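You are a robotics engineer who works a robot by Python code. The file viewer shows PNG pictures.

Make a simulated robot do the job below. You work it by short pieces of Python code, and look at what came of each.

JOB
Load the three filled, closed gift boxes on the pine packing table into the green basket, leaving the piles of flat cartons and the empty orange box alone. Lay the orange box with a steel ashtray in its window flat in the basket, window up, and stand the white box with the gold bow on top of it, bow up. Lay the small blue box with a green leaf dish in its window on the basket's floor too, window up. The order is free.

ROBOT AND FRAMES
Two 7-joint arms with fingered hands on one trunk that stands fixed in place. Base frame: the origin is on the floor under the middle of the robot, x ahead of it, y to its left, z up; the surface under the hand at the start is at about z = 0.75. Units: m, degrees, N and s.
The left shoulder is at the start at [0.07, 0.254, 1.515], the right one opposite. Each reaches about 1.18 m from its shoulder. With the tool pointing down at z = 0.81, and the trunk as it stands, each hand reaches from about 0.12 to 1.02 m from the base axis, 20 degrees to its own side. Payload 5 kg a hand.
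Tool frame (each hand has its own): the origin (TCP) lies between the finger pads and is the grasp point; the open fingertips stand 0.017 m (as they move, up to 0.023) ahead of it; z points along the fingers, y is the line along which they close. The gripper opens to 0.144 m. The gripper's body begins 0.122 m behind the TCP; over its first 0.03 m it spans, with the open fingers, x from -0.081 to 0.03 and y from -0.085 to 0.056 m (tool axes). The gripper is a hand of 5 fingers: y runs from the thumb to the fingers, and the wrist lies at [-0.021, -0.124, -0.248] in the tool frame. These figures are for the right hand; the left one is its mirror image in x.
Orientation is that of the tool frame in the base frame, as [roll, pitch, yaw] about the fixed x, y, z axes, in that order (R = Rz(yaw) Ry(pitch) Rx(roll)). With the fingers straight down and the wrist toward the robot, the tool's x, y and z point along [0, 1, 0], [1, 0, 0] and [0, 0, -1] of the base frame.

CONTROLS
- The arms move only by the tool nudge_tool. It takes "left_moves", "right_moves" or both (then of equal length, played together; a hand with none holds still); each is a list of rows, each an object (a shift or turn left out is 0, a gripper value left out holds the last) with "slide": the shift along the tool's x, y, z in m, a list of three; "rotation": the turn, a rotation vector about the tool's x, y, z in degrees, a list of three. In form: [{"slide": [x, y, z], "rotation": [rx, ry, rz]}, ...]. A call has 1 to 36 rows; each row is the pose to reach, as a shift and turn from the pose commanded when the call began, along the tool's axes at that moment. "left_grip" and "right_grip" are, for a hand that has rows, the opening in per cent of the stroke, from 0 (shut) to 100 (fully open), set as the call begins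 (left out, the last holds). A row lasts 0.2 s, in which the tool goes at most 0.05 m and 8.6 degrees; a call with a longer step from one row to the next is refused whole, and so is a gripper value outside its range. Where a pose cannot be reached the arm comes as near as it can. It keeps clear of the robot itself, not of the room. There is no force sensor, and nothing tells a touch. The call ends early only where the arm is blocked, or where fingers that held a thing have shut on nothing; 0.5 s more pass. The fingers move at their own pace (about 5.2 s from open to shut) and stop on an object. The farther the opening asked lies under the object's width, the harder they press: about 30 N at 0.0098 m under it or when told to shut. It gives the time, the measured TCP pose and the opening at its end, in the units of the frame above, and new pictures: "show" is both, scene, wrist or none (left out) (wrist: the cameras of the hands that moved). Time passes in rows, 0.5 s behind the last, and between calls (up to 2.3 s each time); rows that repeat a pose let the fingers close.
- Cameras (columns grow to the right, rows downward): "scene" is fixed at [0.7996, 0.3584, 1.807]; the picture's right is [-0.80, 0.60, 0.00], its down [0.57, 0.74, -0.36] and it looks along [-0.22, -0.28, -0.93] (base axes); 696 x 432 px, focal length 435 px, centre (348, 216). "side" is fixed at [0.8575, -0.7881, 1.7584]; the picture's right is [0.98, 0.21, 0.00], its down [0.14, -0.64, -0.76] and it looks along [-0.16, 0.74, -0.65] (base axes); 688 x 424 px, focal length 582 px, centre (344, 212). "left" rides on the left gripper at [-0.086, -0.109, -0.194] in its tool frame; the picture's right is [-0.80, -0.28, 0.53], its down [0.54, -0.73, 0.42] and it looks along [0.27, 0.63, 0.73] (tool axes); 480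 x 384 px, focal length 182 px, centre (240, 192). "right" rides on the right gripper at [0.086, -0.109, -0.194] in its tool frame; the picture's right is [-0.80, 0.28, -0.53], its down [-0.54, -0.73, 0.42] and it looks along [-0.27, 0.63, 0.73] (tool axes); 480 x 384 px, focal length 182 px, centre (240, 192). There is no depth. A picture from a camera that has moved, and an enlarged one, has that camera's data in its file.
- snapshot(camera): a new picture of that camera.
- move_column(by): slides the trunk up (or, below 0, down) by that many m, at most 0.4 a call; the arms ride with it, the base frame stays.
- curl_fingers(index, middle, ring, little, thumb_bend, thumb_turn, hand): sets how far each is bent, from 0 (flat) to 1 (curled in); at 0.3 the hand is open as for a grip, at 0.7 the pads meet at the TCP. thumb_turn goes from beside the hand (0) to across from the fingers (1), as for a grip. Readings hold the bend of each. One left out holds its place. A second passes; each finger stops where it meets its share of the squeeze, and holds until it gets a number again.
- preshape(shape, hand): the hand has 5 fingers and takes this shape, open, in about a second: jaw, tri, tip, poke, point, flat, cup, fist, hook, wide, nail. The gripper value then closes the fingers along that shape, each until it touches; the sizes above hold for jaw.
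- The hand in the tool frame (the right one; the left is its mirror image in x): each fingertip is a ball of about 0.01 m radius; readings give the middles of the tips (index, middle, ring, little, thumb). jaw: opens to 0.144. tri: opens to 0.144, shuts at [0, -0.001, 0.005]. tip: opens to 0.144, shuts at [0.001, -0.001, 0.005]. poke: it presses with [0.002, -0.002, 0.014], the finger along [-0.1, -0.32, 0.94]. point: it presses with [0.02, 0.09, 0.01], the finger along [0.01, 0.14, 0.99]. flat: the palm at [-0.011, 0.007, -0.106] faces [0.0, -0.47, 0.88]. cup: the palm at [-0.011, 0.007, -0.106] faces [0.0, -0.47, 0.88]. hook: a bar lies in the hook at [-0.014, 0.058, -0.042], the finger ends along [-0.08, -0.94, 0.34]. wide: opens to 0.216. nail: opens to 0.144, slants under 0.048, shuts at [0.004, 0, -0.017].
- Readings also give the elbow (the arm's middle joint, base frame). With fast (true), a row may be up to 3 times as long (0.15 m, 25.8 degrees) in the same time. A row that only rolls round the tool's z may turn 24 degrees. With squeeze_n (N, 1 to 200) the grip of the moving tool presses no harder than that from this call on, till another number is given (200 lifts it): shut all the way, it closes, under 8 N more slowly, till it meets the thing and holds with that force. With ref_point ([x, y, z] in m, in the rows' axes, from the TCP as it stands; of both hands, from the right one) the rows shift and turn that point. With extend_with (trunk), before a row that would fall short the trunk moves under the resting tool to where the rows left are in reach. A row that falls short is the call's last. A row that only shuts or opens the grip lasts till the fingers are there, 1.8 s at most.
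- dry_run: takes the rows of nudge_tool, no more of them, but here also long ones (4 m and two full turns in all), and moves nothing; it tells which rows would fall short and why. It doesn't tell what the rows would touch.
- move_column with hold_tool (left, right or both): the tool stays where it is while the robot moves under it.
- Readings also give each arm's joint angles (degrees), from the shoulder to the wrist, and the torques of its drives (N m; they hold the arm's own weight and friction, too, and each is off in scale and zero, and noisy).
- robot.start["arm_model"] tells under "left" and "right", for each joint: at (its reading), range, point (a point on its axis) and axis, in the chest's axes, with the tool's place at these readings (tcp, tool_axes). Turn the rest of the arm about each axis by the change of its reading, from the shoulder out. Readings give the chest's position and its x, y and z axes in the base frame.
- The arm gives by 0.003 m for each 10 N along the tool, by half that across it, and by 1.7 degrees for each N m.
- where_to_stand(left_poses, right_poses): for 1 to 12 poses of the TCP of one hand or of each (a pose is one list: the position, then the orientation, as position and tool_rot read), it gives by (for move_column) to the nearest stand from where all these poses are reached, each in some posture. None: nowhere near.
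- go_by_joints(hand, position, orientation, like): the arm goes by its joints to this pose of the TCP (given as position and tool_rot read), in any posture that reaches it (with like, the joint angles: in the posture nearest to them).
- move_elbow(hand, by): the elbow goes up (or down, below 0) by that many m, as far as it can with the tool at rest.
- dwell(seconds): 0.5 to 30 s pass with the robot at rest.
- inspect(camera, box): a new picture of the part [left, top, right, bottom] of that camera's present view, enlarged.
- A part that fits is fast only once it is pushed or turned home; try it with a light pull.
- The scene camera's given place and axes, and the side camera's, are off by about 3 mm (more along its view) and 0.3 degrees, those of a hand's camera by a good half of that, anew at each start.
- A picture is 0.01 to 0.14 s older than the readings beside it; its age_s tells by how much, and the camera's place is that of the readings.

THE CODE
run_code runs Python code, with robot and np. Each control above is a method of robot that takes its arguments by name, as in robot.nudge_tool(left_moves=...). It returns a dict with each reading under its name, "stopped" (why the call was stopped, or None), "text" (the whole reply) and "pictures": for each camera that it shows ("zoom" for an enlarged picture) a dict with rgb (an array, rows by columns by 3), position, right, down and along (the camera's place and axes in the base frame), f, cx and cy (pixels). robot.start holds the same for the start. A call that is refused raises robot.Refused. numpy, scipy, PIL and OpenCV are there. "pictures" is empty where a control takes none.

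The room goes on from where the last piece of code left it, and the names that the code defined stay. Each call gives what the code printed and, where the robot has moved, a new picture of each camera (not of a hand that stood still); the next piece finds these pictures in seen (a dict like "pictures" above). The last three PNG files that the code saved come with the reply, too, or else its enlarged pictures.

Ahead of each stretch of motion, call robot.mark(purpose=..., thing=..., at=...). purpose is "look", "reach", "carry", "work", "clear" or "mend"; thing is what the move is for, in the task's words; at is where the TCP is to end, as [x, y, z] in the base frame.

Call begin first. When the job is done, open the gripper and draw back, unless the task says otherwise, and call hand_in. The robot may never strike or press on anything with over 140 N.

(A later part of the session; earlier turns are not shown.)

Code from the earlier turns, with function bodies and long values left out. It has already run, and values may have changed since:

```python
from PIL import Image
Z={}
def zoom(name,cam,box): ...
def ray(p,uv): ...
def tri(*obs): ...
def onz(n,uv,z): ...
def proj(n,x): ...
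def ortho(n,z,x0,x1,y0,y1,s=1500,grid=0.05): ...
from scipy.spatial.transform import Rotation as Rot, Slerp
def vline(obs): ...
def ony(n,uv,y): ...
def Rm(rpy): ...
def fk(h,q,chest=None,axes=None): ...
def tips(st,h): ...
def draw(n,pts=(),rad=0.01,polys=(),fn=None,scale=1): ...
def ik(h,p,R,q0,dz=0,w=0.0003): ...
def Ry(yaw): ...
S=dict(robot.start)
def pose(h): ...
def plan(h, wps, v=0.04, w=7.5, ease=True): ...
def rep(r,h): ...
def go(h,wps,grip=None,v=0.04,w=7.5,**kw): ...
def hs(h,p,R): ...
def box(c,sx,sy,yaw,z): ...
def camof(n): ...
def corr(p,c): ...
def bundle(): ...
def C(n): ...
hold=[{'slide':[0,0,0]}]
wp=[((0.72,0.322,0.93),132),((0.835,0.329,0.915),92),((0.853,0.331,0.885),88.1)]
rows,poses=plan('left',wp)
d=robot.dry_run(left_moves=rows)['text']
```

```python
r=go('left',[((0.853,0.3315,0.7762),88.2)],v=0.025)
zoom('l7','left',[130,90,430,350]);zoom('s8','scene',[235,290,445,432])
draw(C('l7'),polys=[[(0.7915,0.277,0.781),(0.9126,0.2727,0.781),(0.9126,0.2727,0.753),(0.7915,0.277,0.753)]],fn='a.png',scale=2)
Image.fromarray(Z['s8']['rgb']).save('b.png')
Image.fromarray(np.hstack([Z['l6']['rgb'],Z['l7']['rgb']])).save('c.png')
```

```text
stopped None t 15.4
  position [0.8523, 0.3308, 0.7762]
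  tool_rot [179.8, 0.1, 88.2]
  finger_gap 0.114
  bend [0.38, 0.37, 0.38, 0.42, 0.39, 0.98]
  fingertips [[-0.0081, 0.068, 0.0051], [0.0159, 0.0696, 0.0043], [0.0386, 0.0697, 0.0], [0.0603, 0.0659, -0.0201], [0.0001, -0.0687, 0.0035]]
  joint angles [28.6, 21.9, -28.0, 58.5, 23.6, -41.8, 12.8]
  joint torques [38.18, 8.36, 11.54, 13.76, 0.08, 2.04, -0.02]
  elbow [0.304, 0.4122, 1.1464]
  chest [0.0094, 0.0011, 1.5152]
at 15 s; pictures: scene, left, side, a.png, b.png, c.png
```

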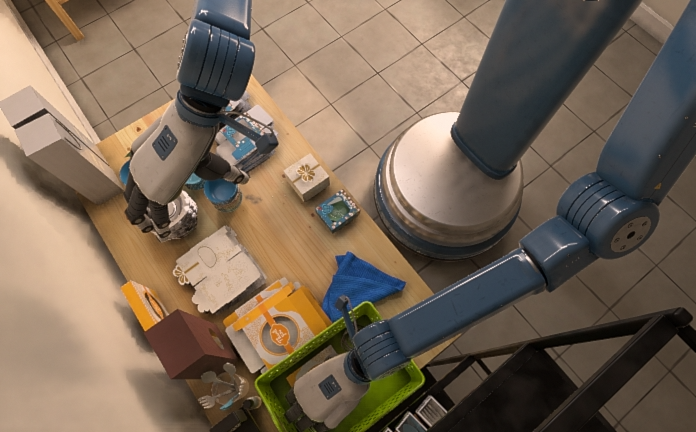

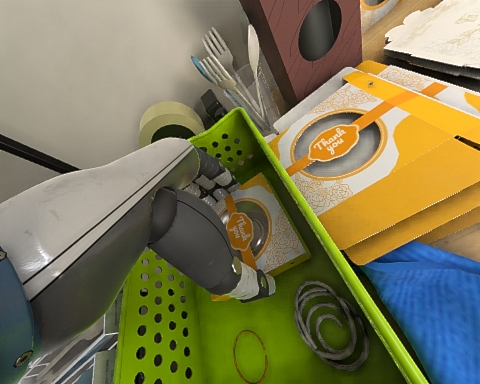

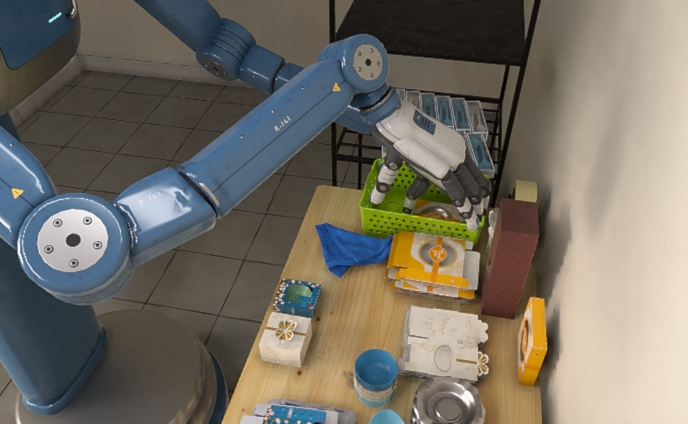

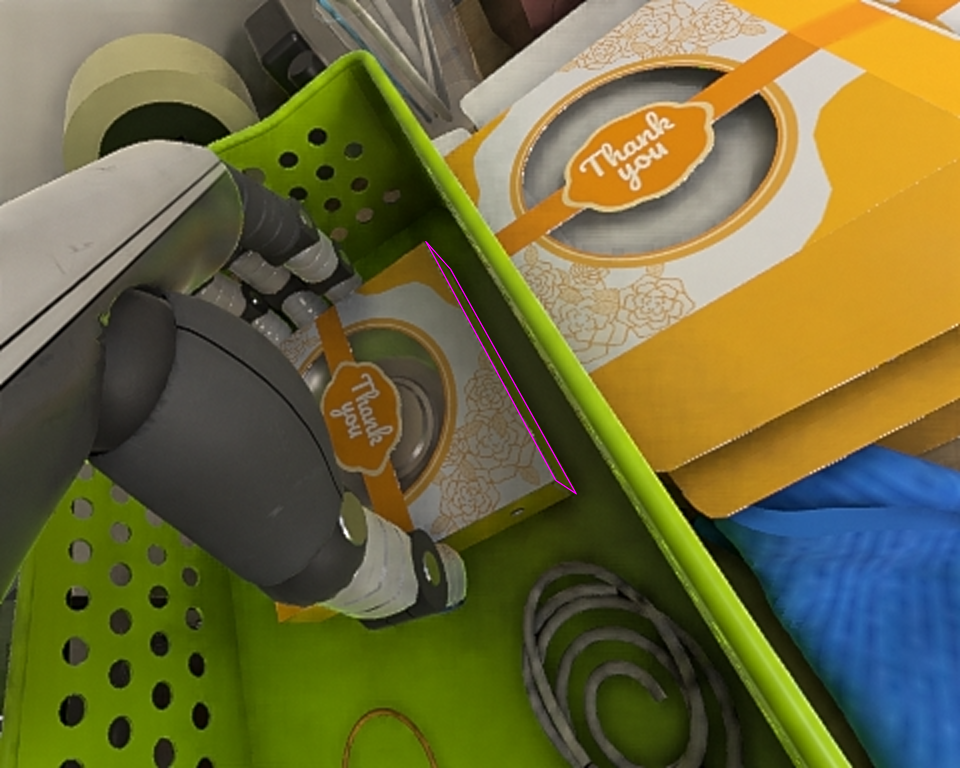

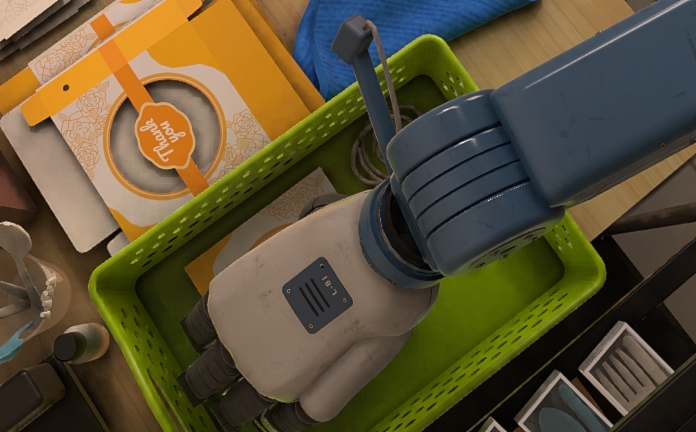

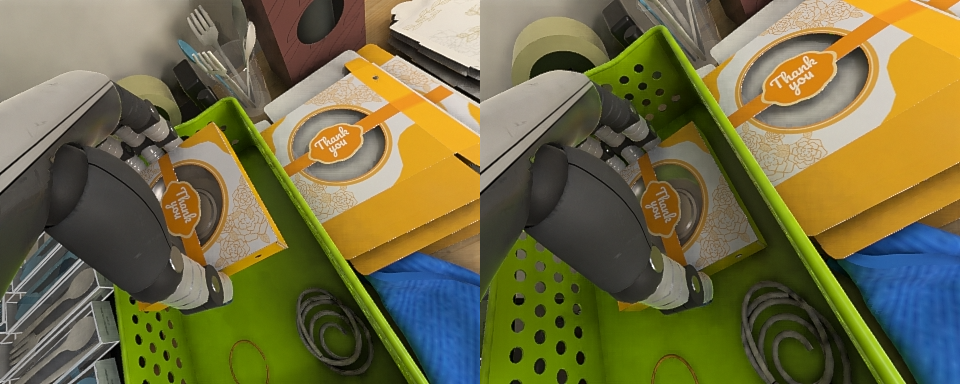

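```python
zoom('s9','scene',[180,130,380,254]);zoom('d9','side',[240,280,440,424])
for i,z in enumerate((0.804,0.84)):
    Image.fromarray(np.hstack([ortho(C(n),z,0.50,0.82,-0.24,0.08,s=1800,grid=0.02) for n in('s9','d9')])).save('ab'[i]+'.png')
```

```text
at 15 s; pictures: a.png, b.png
```

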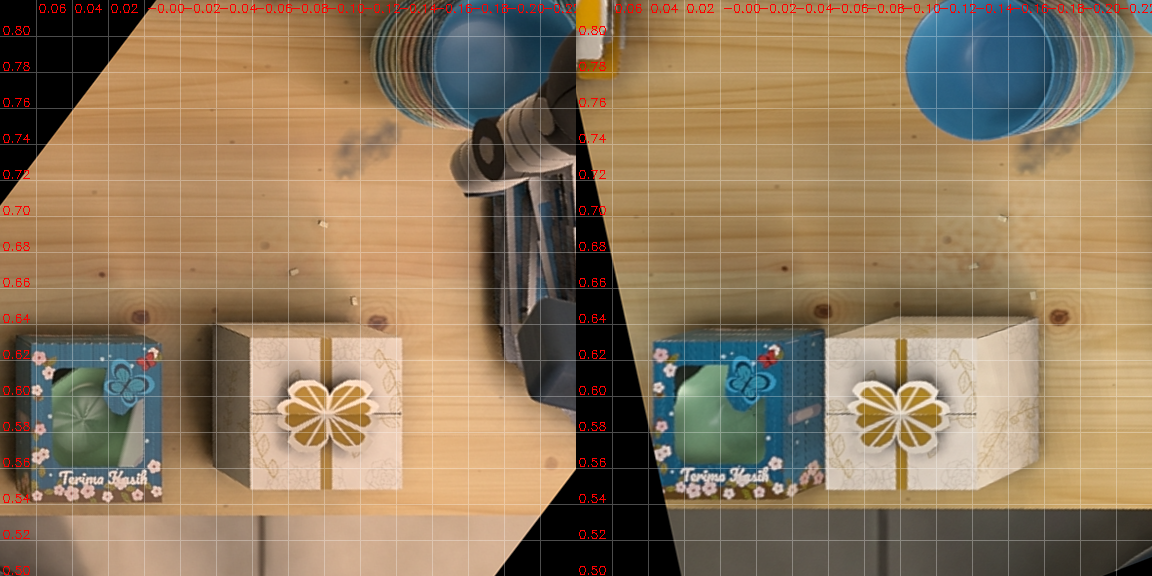

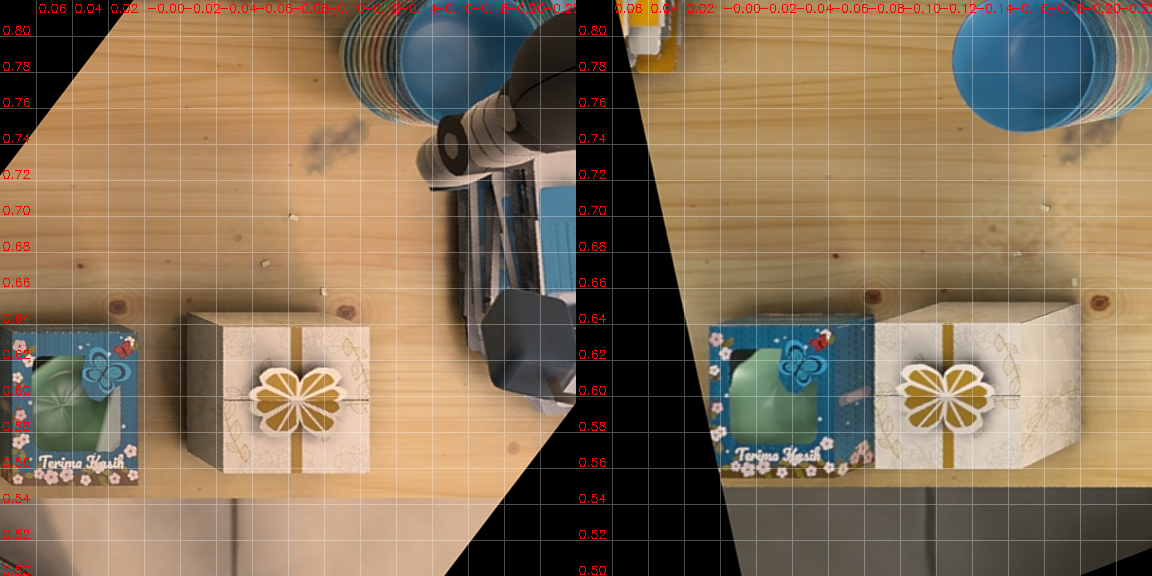

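```python
robot.mark(purpose='clear',thing='orange box with the steel ashtray',at=[0.851,0.331,0.89])
r=robot.nudge_tool(left_moves=hold,left_grip=92);rep(r,'left')
assert r['left_finger_gap']>0.122
robot.mark(purpose='reach',thing='white box with the gold bow',at=[0.590,-0.105,0.792])
wp=[((0.851,0.331,0.83),88.2),((0.835,0.315,0.895),88.3),((0.74,0.18,0.915),89),((0.615,-0.07,0.885),90),((0.590,-0.105,0.845),90)]
rows,poses=plan('left',wp)
d=robot.dry_run(left_moves=rows)['text'];print(len(rows),d)
if 'every row is in reach' in d:
    r=go('left',wp)
    zoom('l8','left',[150,130,400,340]);zoom('s10','scene',[235,290,445,432]);zoom('d10','side',[200,240,400,380])
```

```text
stopped None t 16.7
  position [0.8522, 0.3308, 0.7757]
  tool_rot [-180.0, 0.0, 88.3]
  finger_gap 0.1297
  bend [0.34, 0.33, 0.33, 0.33, 0.35, 0.98]
  fingertips [[-0.009, 0.076, 0.005], [0.0158, 0.077, 0.0052], [0.0394, 0.0764, -0.0003], [0.0608, 0.076, -0.0234], [0.0006, -0.0775, 0.0046]]
  joint angles [28.6, 21.8, -28.0, 58.5, 23.6, -41.9, 12.9]
  joint torques [38.9, 8.07, 12.06, 14.11, 0.07, 2.37, 0.0]
  elbow [0.3066, 0.4122, 1.1441]
  chest [0.0097, 0.0013, 1.5151]
18 every row is in reach
left fingertips at the last pose, as now bent (base frame): [[0.665, -0.113, 0.84], [0.666, -0.088, 0.84], [0.666, -0.065, 0.845], [0.665, -0.043, 0.869], [0.511, -0.104, 0.842]]
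stopped None t 21.3
  position [0.5889, -0.1044, 0.8446]
  tool_rot [-179.9, -0.1, 89.8]
  finger_gap 0.1302
  bend [0.34, 0.33, 0.33, 0.34, 0.34, 0.98]
  fingertips [[-0.009, 0.0766, 0.0059], [0.0158, 0.077, 0.0052], [0.0394, 0.0764, -0.0003], [0.0611, 0.0746, -0.0249], [0.0, -0.0765, 0.004]]
  joint angles [14.4, 5.4, -54.4, 94.7, -15.7, -77.1, 56.4]
  joint torques [23.32, -14.23, 7.38, 15.88, -1.46, 1.45, -0.06]
  elbow [0.2062, 0.2715, 1.0654]
  chest [0.0081, -0.0012, 1.5154]
at 21 s; pictures: scene, left, side, 055_zoom.png, 056_zoom.png, 057_zoom.png
```

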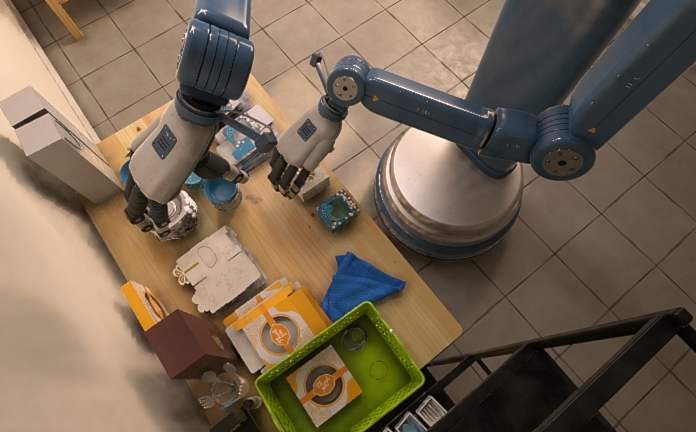

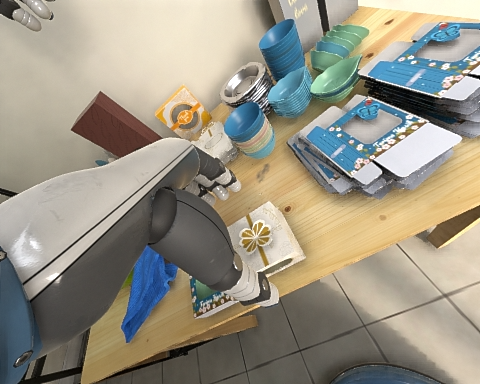

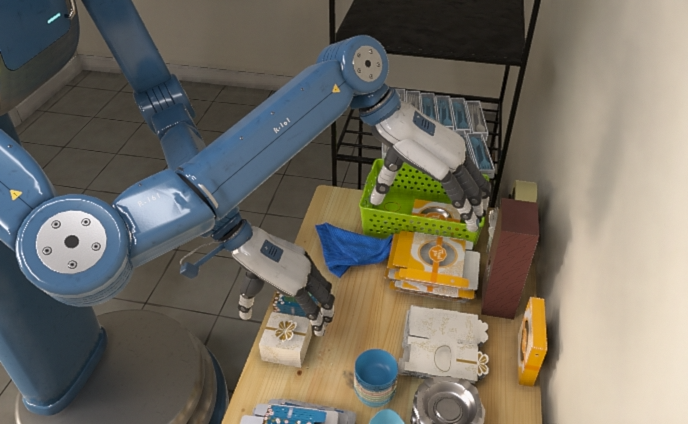

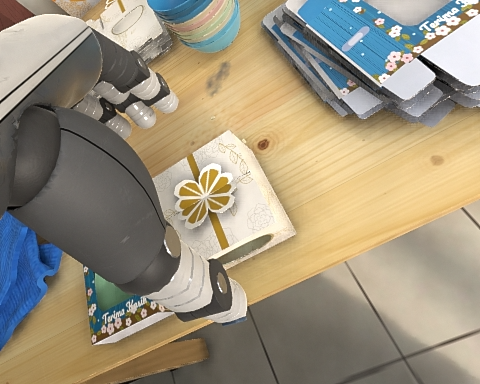

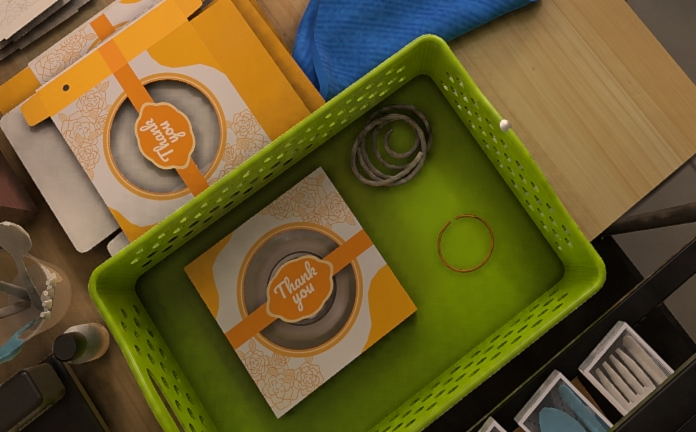

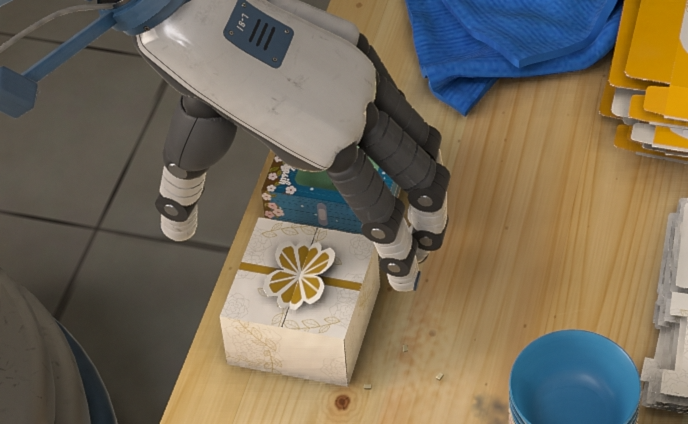

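```python
oc=[onz(C('s10'),uv,0.781) for uv in((320,166),(417,310),(279,419),(183,268))];print(np.array(oc),np.mean(oc,0))
print(onz(C('l8'),(228,129),0.804),onz(C('l8'),(276,226),0.804))
draw(C('l8'),tips(S,'left'),polys=[box((0.590,-0.101),.0845,.0845,0,0.804),box((0.590,-0.101),.0845,.0845,0,0.75)],fn='a.png',scale=2)
```

```text
[[0.7908 0.2755 0.781 ]
 [0.7943 0.3983 0.781 ]
 [0.9152 0.3958 0.781 ]
 [0.9129 0.2727 0.781 ]] [0.8533   0.335575 0.781   ]
[ 0.6338 -0.1416  0.804 ] [ 0.5463 -0.1403  0.804 ]
at 21 s; pictures: a.png
```

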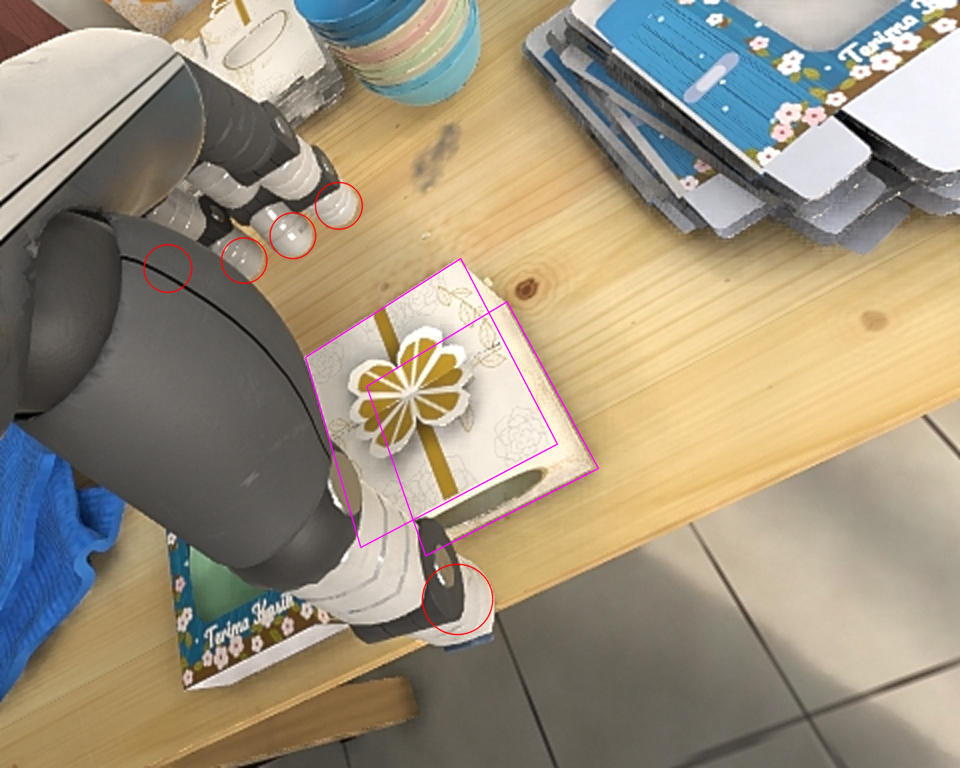

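```python
r=go('left',[((0.590,-0.105,0.790),90)],v=0.025,grip=72)
r=robot.nudge_tool(left_moves=hold,left_grip=0,squeeze_n=12);rep(r,'left')
zoom('l9','left',[150,130,400,340]);zoom('d11','side',[200,250,400,390]);zoom('s11','scene',[250,110,400,230])
```

```text
stopped None t 22.6
  position [0.5899, -0.106, 0.7917]
  tool_rot [-179.8, -0.2, 89.7]
  finger_gap 0.1007
  bend [0.43, 0.41, 0.41, 0.41, 0.42, 0.99]
  fingertips [[-0.0074, 0.0595, 0.0056], [0.0151, 0.0631, 0.0052], [0.0396, 0.0624, -0.0004], [0.0607, 0.0649, -0.0194], [0.0, -0.0587, 0.0053]]
  joint angles [13.9, 4.9, -55.1, 87.4, -17.1, -70.6, 59.2]
  joint torques [23.83, -14.51, 7.36, 16.54, -1.59, 1.35, 0.02]
  elbow [0.2042, 0.2639, 1.0662]
  chest [0.0081, -0.0014, 1.5156]
stopped None t 24.5
  position [0.5901, -0.1055, 0.7921]
  tool_rot [-179.9, -0.1, 89.8]
  finger_gap 0.0775
  bend [0.5, 0.5, 0.5, 0.43, 0.48, 0.99]
  fingertips [[-0.0086, 0.0469, 0.0047], [0.0151, 0.0464, 0.005], [0.0395, 0.0459, 0.001], [0.0611, 0.061, -0.0177], [-0.0005, -0.0535, 0.0035]]
  joint angles [13.9, 4.9, -55.1, 87.5, -17.2, -70.6, 59.3]
  joint torques [24.21, -14.64, 7.13, 15.37, -1.51, 1.26, 0.09]
  elbow [0.2042, 0.2639, 1.0662]
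  chest [0.008, -0.0012, 1.5156]
at 25 s; pictures: scene, left, side, 061_zoom.png, 062_zoom.png, 063_zoom.png
```

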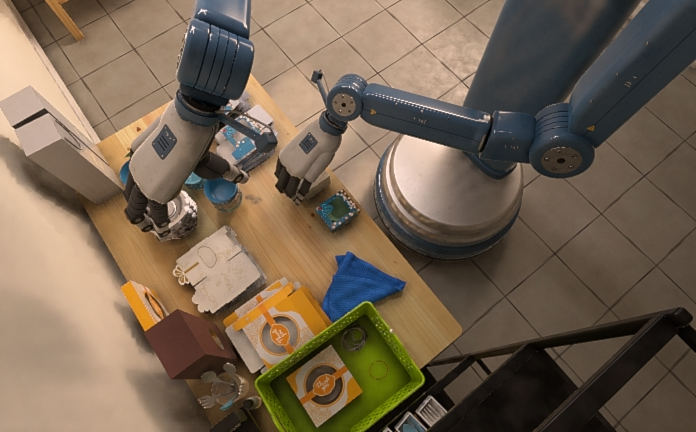

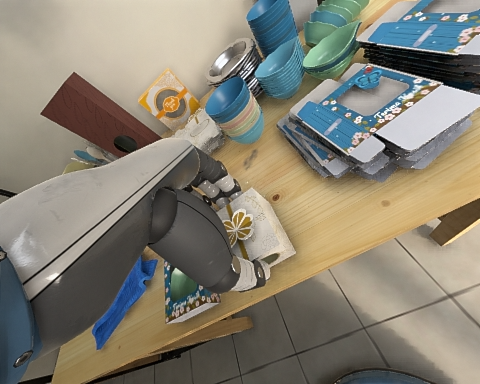

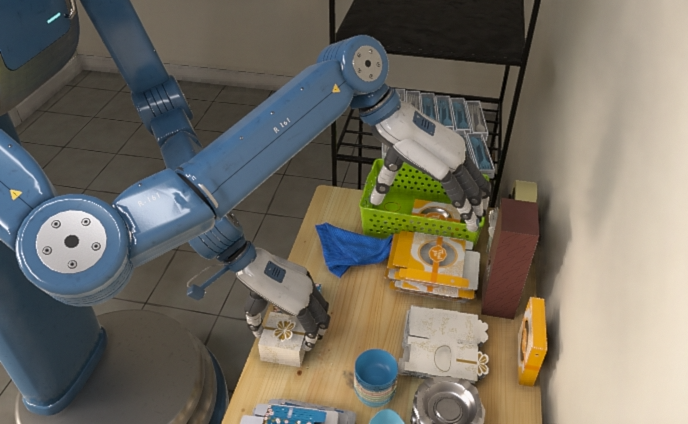

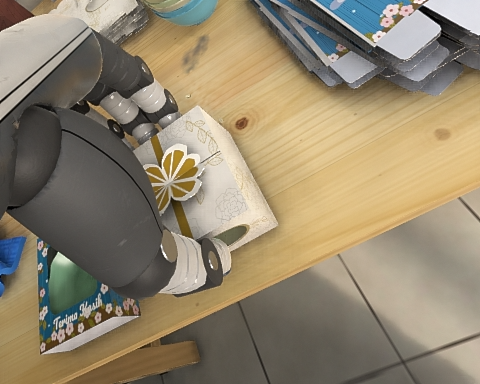

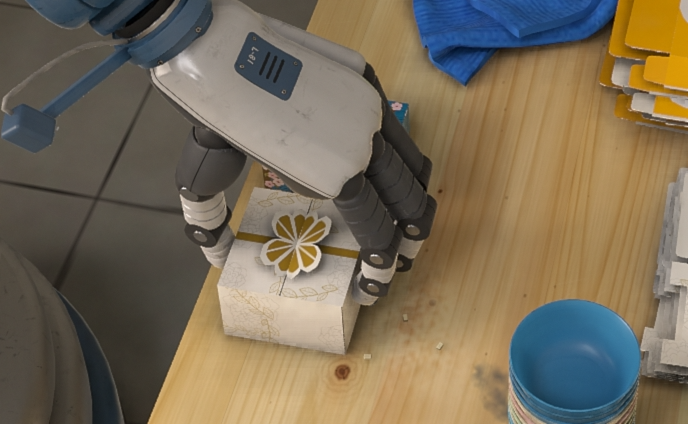

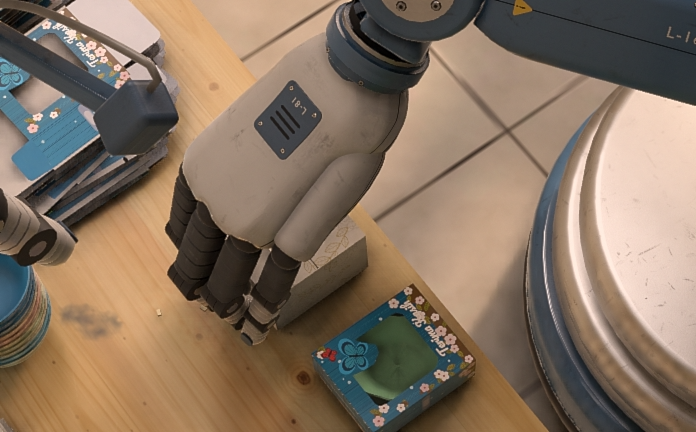

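```python
robot.mark(purpose='carry',thing='white box with the gold bow',at=[0.856,0.331,0.822])
wp=[((0.591,-0.103,0.85),89.8),((0.64,-0.01,0.925),89.5),((0.76,0.19,0.945),88.9),((0.848,0.318,0.925),88.5),((0.856,0.331,0.865),88.5)]
rows,poses=plan('left',wp,v=0.036)
print(np.round([p for p,R in poses],3))
d=robot.dry_run(left_moves=rows)['text'];print(len(rows),d)
if 'every row is in reach' in d:
    r=go('left',wp,v=0.036)
    zoom('l10','left',[150,130,400,340]);zoom('s12','scene',[235,290,445,432])
    Image.fromarray(np.hstack([Z['l9']['rgb'],Z['l10']['rgb']])).save('a.png')
    Image.fromarray(Z['s12']['rgb']).save('b.png')
    Image.fromarray(ortho(C('s12'),0.91,0.76,0.99,0.24,0.46,s=3000,grid=0.02)).save('c.png')
```

```text
[[ 0.59  -0.105  0.804]
 [ 0.59  -0.104  0.831]
 [ 0.594 -0.098  0.866]
 [ 0.605 -0.075  0.891]
 [ 0.62  -0.048  0.91 ]
 [ 0.635 -0.018  0.923]
 [ 0.653  0.013  0.929]
 [ 0.67   0.043  0.934]
 [ 0.688  0.074  0.938]
 [ 0.707  0.105  0.941]
 [ 0.726  0.136  0.943]
 [ 0.745  0.166  0.945]
 [ 0.764  0.196  0.945]
 [ 0.784  0.226  0.944]
 [ 0.805  0.256  0.941]
 [ 0.825  0.285  0.937]
 [ 0.845  0.314  0.928]
 [ 0.854  0.328  0.898]
 [ 0.856  0.331  0.874]
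 [ 0.856  0.331  0.865]]
20 every row is in reach
left fingertips at the last pose, as now bent (base frame): [[0.901, 0.323, 0.858], [0.901, 0.347, 0.858], [0.901, 0.371, 0.862], [0.916, 0.393, 0.881], [0.801, 0.333, 0.859]]
stopped None t 29.6
  position [0.8544, 0.3326, 0.8631]
  tool_rot [179.9, 0.1, 88.5]
  finger_gap 0.0778
  bend [0.5, 0.49, 0.5, 0.43, 0.47, 1.0]
  fingertips [[-0.0086, 0.0469, 0.0047], [0.0161, 0.0472, 0.0055], [0.0391, 0.0455, -0.0005], [0.0611, 0.061, -0.0177], [0.0004, -0.0533, 0.0037]]
  joint angles [30.5, 29.4, -34.0, 71.4, 26.9, -50.7, 21.3]
  joint torques [40.11, 10.14, 14.59, 12.53, 0.01, 2.16, -0.11]
  elbow [0.3079, 0.4672, 1.1721]
  chest [0.0087, 0.0007, 1.5153]
at 30 s; pictures: scene, left, side, a.png, b.png, c.png
```

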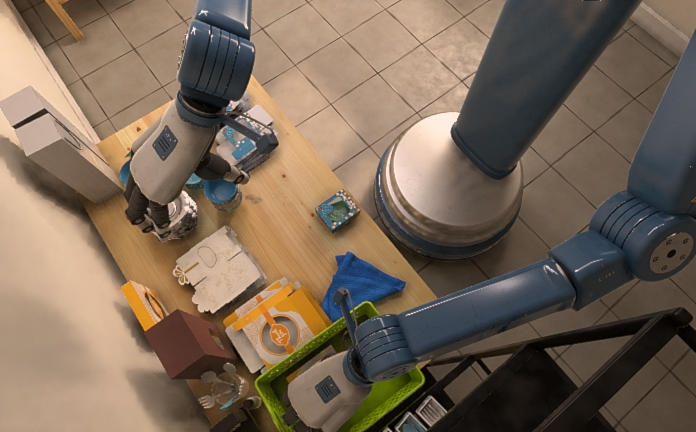

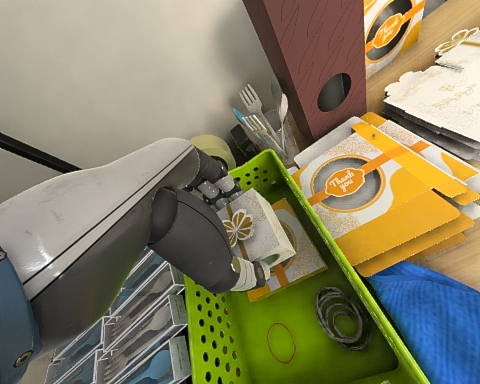

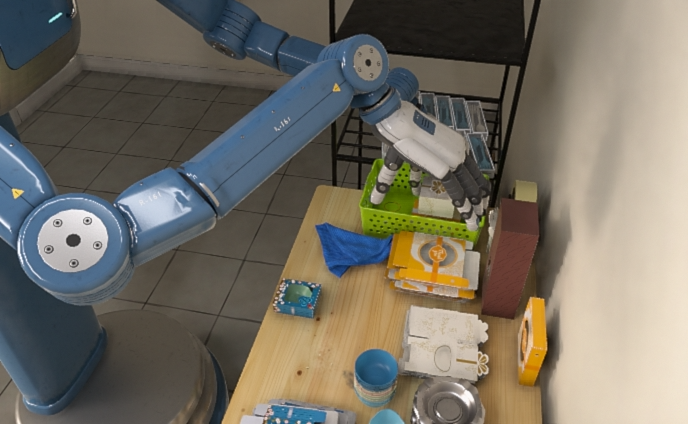

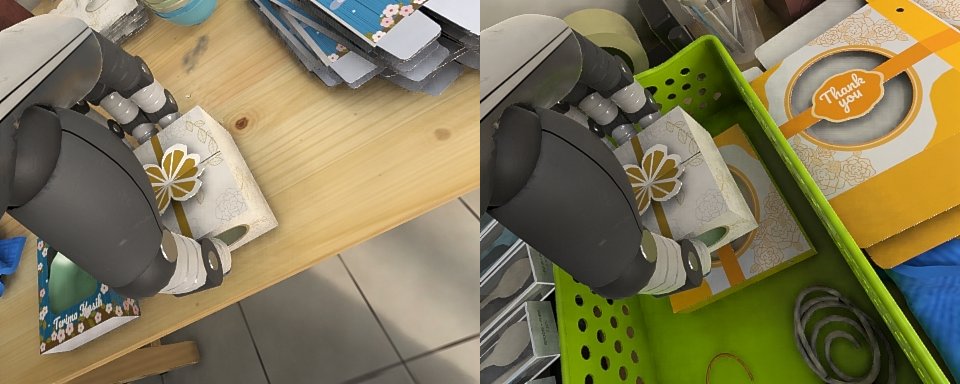

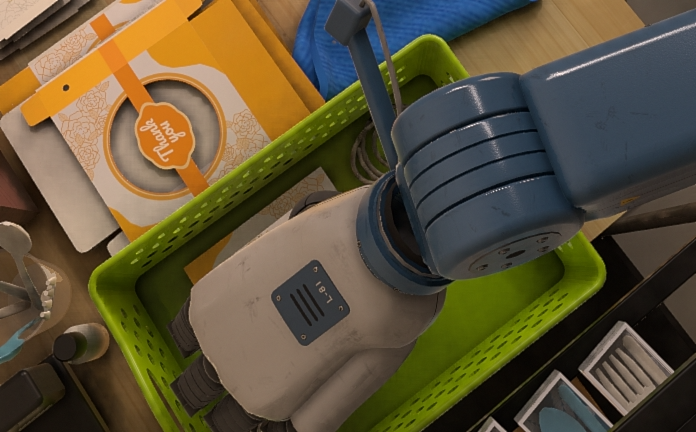

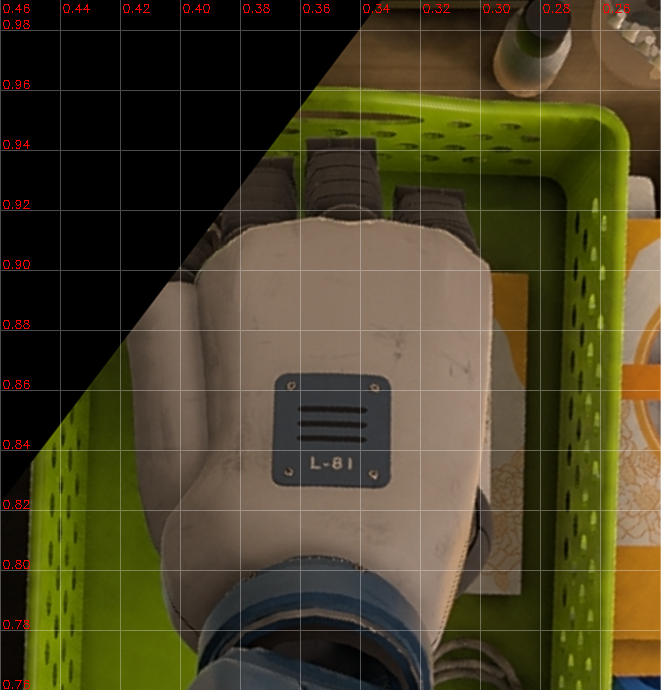

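```python
def postgap(q):
    _,_,pts=fk('left',q,np.array(S['chest position'])+[0.003,0.003,0]);a,b=pts[4][:2],pts[5][:2];P=np.array([0.555,0.485])
    t=np.clip((P-a)@(b-a)/((b-a)@(b-a)),0,1);return round(float(np.linalg.norm(a+t*(b-a)-P)),3)
print('axis to post',postgap(S['left_joint angles']))
r=go('left',[((0.856,0.3315,0.822),88.5)],v=0.02)
print('axis to post',postgap(S['left_joint angles']))
zoom('l11','left',[150,130,400,340]);zoom('d12','side',[370,150,500,250])
Image.fromarray(np.hstack([Z['l10']['rgb'],Z['l11']['rgb']])).save('a.png');Image.fromarray(Z['d12']['rgb']).save('b.png')
```

```text
axis to post 0.068
stopped None t 30.9
  position [0.8555, 0.3306, 0.8218]
  tool_rot [-180.0, 0.2, 88.5]
  finger_gap 0.0778
  bend [0.5, 0.49, 0.5, 0.43, 0.47, 1.0]
  fingertips [[-0.0086, 0.0469, 0.0047], [0.0161, 0.0472, 0.0055], [0.0391, 0.0455, -0.0005], [0.0611, 0.061, -0.0177], [0.0004, -0.0533, 0.0037]]
  joint angles [30.5, 27.2, -34.5, 65.4, 26.5, -45.9, 19.7]
  joint torques [39.51, 8.79, 14.41, 13.19, -0.15, 2.41, 0.04]
  elbow [0.3107, 0.449, 1.163]
  chest [0.0088, 0.0007, 1.5153]
axis to post 0.075
at 31 s; pictures: scene, left, side, a.png, b.png
```

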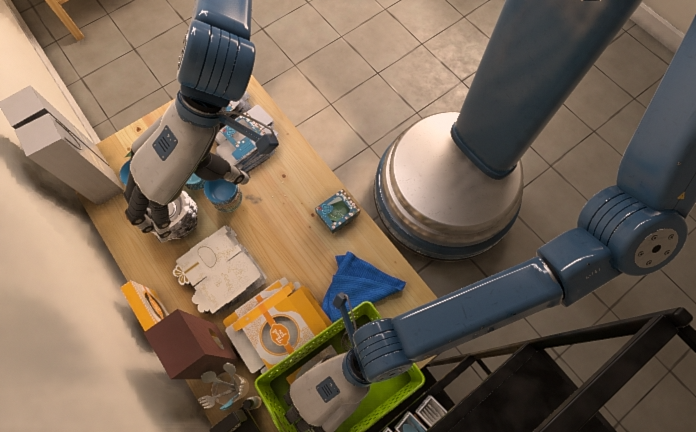

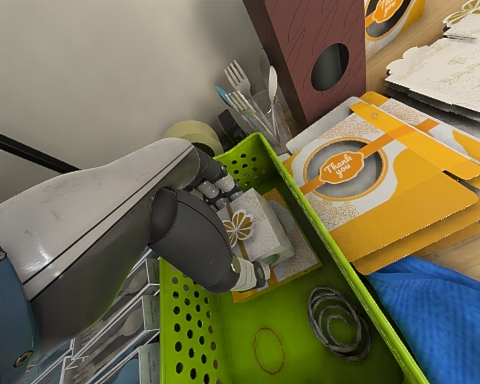

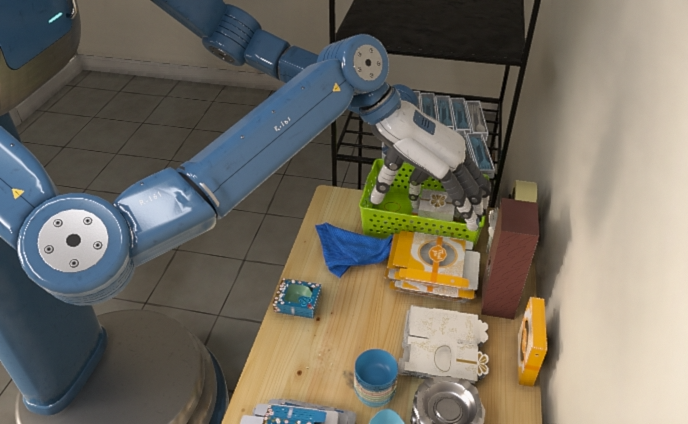

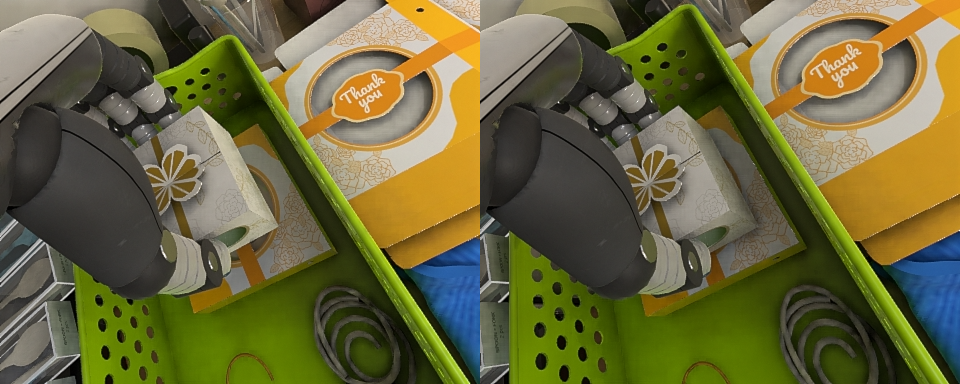

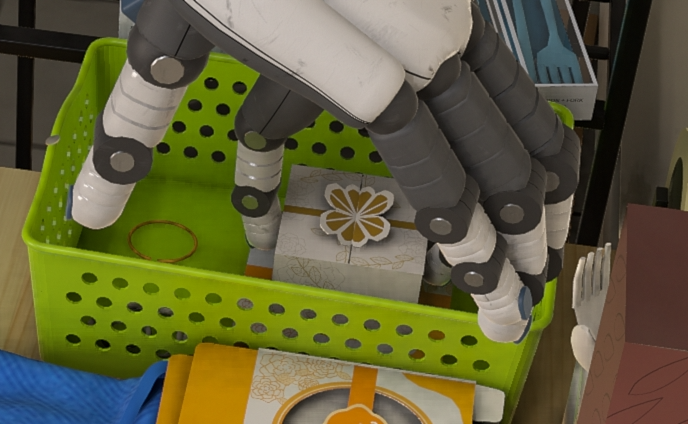

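```python
print('orange top',tri((C('s10'),(320,166)),(C('l11'),(320,243))))
print('white top',tri((C('d12'),(424,274)),(C('l11'),(200,107))),'on table was',tri((C('d11'),(344,305)),(C('l9'),(199,106))))
wp=[((0.854,0.329,0.865),88.5),((0.82,0.305,0.91),89),((0.68,0.275,0.955),92),((0.53,0.28,1.0),92),((0.44,0.31,1.02),90)]
rows,poses=plan('left',wp,v=0.045)
q=np.array(S['left_joint angles'])
for p,R in poses:
    q,e,pts=ik('left',p-[0.005,0.003,-0.003],R,q);print(p.round(3),postgap(q),pts[3].round(2),q.round(0))
print(robot.dry_run(left_moves=rows)['text'])
print(robot.where_to_stand(right_poses=[[0.574,0.0056,0.775,180,0,180],[0.7335,0.352,0.778,180,0,178.3],[0.7335,0.352,0.91,180,0,178.3]])['text'])
```

```text
orange top (array([0.791 , 0.2756, 0.785 ]), [0.0003, 0.0003])
white top (array([0.8947, 0.2933, 0.8355]), [0.0006, 0.0006]) on table was (array([ 0.6311, -0.1403,  0.8035]), [0.0008, 0.0008])
[0.855 0.33  0.835] 0.075 [0.31 0.45 1.17] [ 31.  27. -34.  67.  27. -48.  20.]
[0.854 0.329 0.868] 0.072 [0.31 0.46 1.17] [ 31.  29. -34.  71.  27. -52.  21.]
[0.832 0.312 0.9  ] 0.081 [0.29 0.47 1.17] [ 29.  31. -33.  80.  25. -57.  25.]
[0.799 0.297 0.921] 0.096 [0.27 0.49 1.16] [ 26.  32. -33.  89.  23. -62.  29.]
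[0.76  0.286 0.934] 0.115 [0.24 0.5  1.16] [ 22.  34. -32.  96.  20. -66.  34.]
[0.719 0.278 0.944] 0.137 [0.22 0.51 1.15] [ 18.  36. -31. 104.  18. -69.  37.]
[0.678 0.275 0.956] 0.157 [0.19 0.53 1.15] [ 14.  38. -30. 111.  17. -72.  40.]
[0.637 0.275 0.968] 0.176 [0.16 0.54 1.16] [ 10.  40. -29. 117.  16. -74.  42.]
[0.597 0.277 0.981] 0.198 [0.13 0.56 1.17] [  5.  43. -27. 123.  16. -75.  45.]
[0.556 0.278 0.993] 0.222 [0.11 0.58 1.18] [  1.  46. -26. 129.  15. -77.  47.]
[0.515 0.282 1.004] 0.247 [0.08 0.59 1.19] [ -4.  49. -24. 135.  14. -77.  49.]
[0.475 0.294 1.013] 0.267 [0.04 0.62 1.22] [-11.  53. -20. 140.  14. -75.  52.]
[0.45  0.306 1.018] 0.279 [0.02 0.64 1.25] [-17.  57. -17. 142.  14. -72.  53.]
[0.44 0.31 1.02] 0.284 [0.02 0.65 1.26] [-20.  58. -16. 143.  14. -71.  54.]
every row is in reach
left fingertips at the last pose, as now bent (base frame): [[0.487, 0.301, 1.015], [0.487, 0.326, 1.014], [0.486, 0.349, 1.02], [0.501, 0.371, 1.038], [0.387, 0.309, 1.016]]
by: -0.4
at 31 s; pictures: scene, side
```

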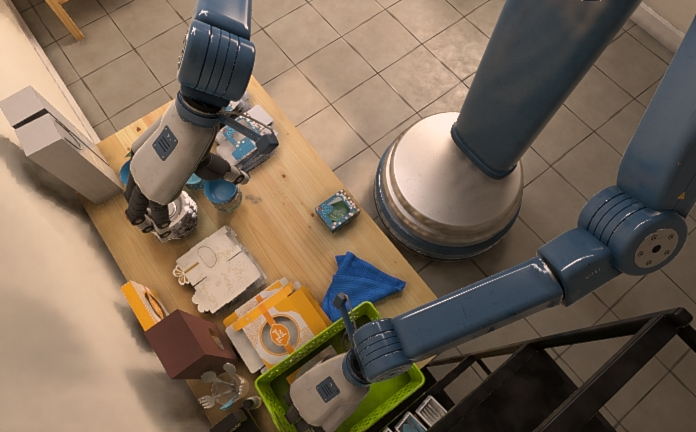

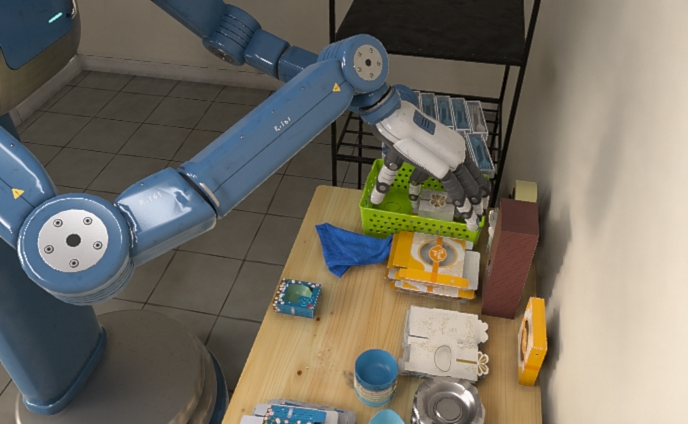

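```python
for P in ([0.574,0.0056,0.775,180,0,180],[0.7335,0.352,0.778,180,0,178.3],[0.7335,0.352,0.91,180,0,178.3]):
    print(P,robot.where_to_stand(right_poses=[P])['text'])
for P in ([0.6,0.0056,0.775,180,0,180],[0.6,0.0056,0.85,180,0,180],[0.66,0.2,0.91,180,0,180],[0.765,0.352,0.778,180,0,178.3],[0.765,0.352,0.91,180,0,178.3]):
    print(P,robot.where_to_stand(left_poses=[P])['text'])
def dry(h,pl):
    p0,R0=pose(h)
    rows=[{'slide':(R0.T@(np.array(p)-p0)).tolist(),'rotation':np.degrees(Rot.from_matrix(R0.T@(Ry(y) if np.isscalar(y) else y)).as_rotvec()).tolist()} for p,y in pl]
    print(robot.dry_run(**{h+'_moves':rows})['text'])
A=[((0.85,0.32,0.9),90),((0.72,0.17,0.9),130),((0.6,0.0056,0.83),180),((0.6,0.0056,0.775),180),((0.6,0.01,0.82),180),((0.68,0.2,0.91),179),((0.765,0.352,0.9),178.3),((0.765,0.352,0.778),178.3)]
B=[((0.85,0.32,0.9),90),((0.72,0.17,0.9),90),((0.56,0.007,0.83),90),((0.56,0.007,0.775),90),((0.56,0.01,0.82),90),((0.68,0.2,0.91),140),((0.765,0.345,0.9),178.3),((0.765,0.345,0.778),178.3)]
for L in(A,B):
    dry('left',L);q=np.array(S['left_joint angles'])
    for p,y in L:
        q,e,pts=ik('left',np.array(p)-[0.005,0.003,-0.003],Ry(y),q);print(p,y,q.round(0),round(e,4),pts[3].round(2))
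Image.fromarray(np.hstack([ortho(C('s10'),0.754,0.65,0.85,0.24,0.48,s=2500,grid=0.02),ortho(C('s10'),0.852,0.65,0.85,0.24,0.48,s=2500,grid=0.02)])).save('a.png')
# little finger's side extent, from the picture with the orange box set down (TCP 0.8523,0.3308,0.7762)
Image.fromarray(ortho(C('s8'),0.86,0.78,0.98,0.28,0.47,s=3500,grid=0.02)).save('b.png')
```

```text
[0.574, 0.0056, 0.775, 180, 0, 180] by: -0.1
[0.7335, 0.352, 0.778, 180, 0, 178.3] by: -0.4
[0.7335, 0.352, 0.91, 180, 0, 178.3] by: -0.3
[0.6, 0.0056, 0.775, 180, 0, 180] by: -0.2
[0.6, 0.0056, 0.85, 180, 0, 180] by: -0.1
[0.66, 0.2, 0.91, 180, 0, 180] by: 0.0
[0.765, 0.352, 0.778, 180, 0, 178.3] by: -0.3
[0.765, 0.352, 0.91, 180, 0, 178.3] by: -0.1
every row is in reach
left fingertips at the last pose, as now bent (base frame): [[0.775, 0.4, 0.773], [0.75, 0.401, 0.772], [0.727, 0.4, 0.778], [0.706, 0.416, 0.796], [0.764, 0.3, 0.774]]
(0.85, 0.32, 0.9) 90 [ 31.  30. -33.  76.  25. -56.  25.] 0.0 [0.31 0.47 1.17]
(0.72, 0.17, 0.9) 130 [ 19.  13. -34.  94. -14. -91.  70.] 0.0002 [0.25 0.34 1.09]
(0.6, 0.0056, 0.83) 180 [  16.  -13.  -33.   73.  -34. -113.  117.] 0.0002 [0.22 0.13 1.09]
(0.6, 0.0056, 0.775) 180 [  16.  -14.  -32.   65.  -33. -107.  121.] 0.0 [0.22 0.13 1.09]
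(0.6, 0.01, 0.82) 180 [  16.  -13.  -33.   73.  -34. -112.  118.] 0.0 [0.22 0.13 1.09]
(0.68, 0.2, 0.91) 179 [  20.   -0.  -22.   86.  -31. -115.   99.] 0.0001 [0.26 0.24 1.09]
(0.765, 0.352, 0.9) 178.3 [  27.    8.  -15.   75.  -23. -104.   93.] 0.0 [0.31 0.31 1.12]
(0.765, 0.352, 0.778) 178.3 [ 28.   6. -16.  57. -24. -89. 101.] 0.0001 [0.32 0.29 1.12]
every row is in reach
left fingertips at the last pose, as now bent (base frame): [[0.775, 0.393, 0.773], [0.75, 0.394, 0.772], [0.727, 0.393, 0.778], [0.706, 0.409, 0.796], [0.764, 0.293, 0.774]]
(0.85, 0.32, 0.9) 90 [ 31.  30. -33.  76.  25. -56.  25.] 0.0 [0.31 0.47 1.17]
(0.72, 0.17, 0.9) 90 [ 19.  25. -36.  99.   9. -69.  39.] 0.0001 [0.24 0.43 1.11]
(0.56, 0.007, 0.83) 90 [  6.  15. -48. 104. -14. -73.  52.] 0.0001 [0.14 0.35 1.06]
(0.56, 0.007, 0.775) 90 [  6.  14. -48.  97. -16. -67.  55.] 0.0 [0.14 0.34 1.06]
(0.56, 0.01, 0.82) 90 [  6.  15. -48. 103. -14. -72.  52.] 0.0 [0.14 0.35 1.06]
(0.68, 0.2, 0.91) 140 [ 13.  10. -27. 100. -22. -97.  72.] 0.0001 [0.21 0.32 1.07]
(0.765, 0.345, 0.9) 178.3 [  27.    7.  -14.   74.  -25. -103.   92.] 0.0001 [0.31 0.3  1.12]
(0.765, 0.345, 0.778) 178.3 [ 28.   5. -15.  57. -26. -89. 101.] 0.0001 [0.32 0.28 1.12]
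at 31 s; pictures: scene, side, a.png, b.png
```

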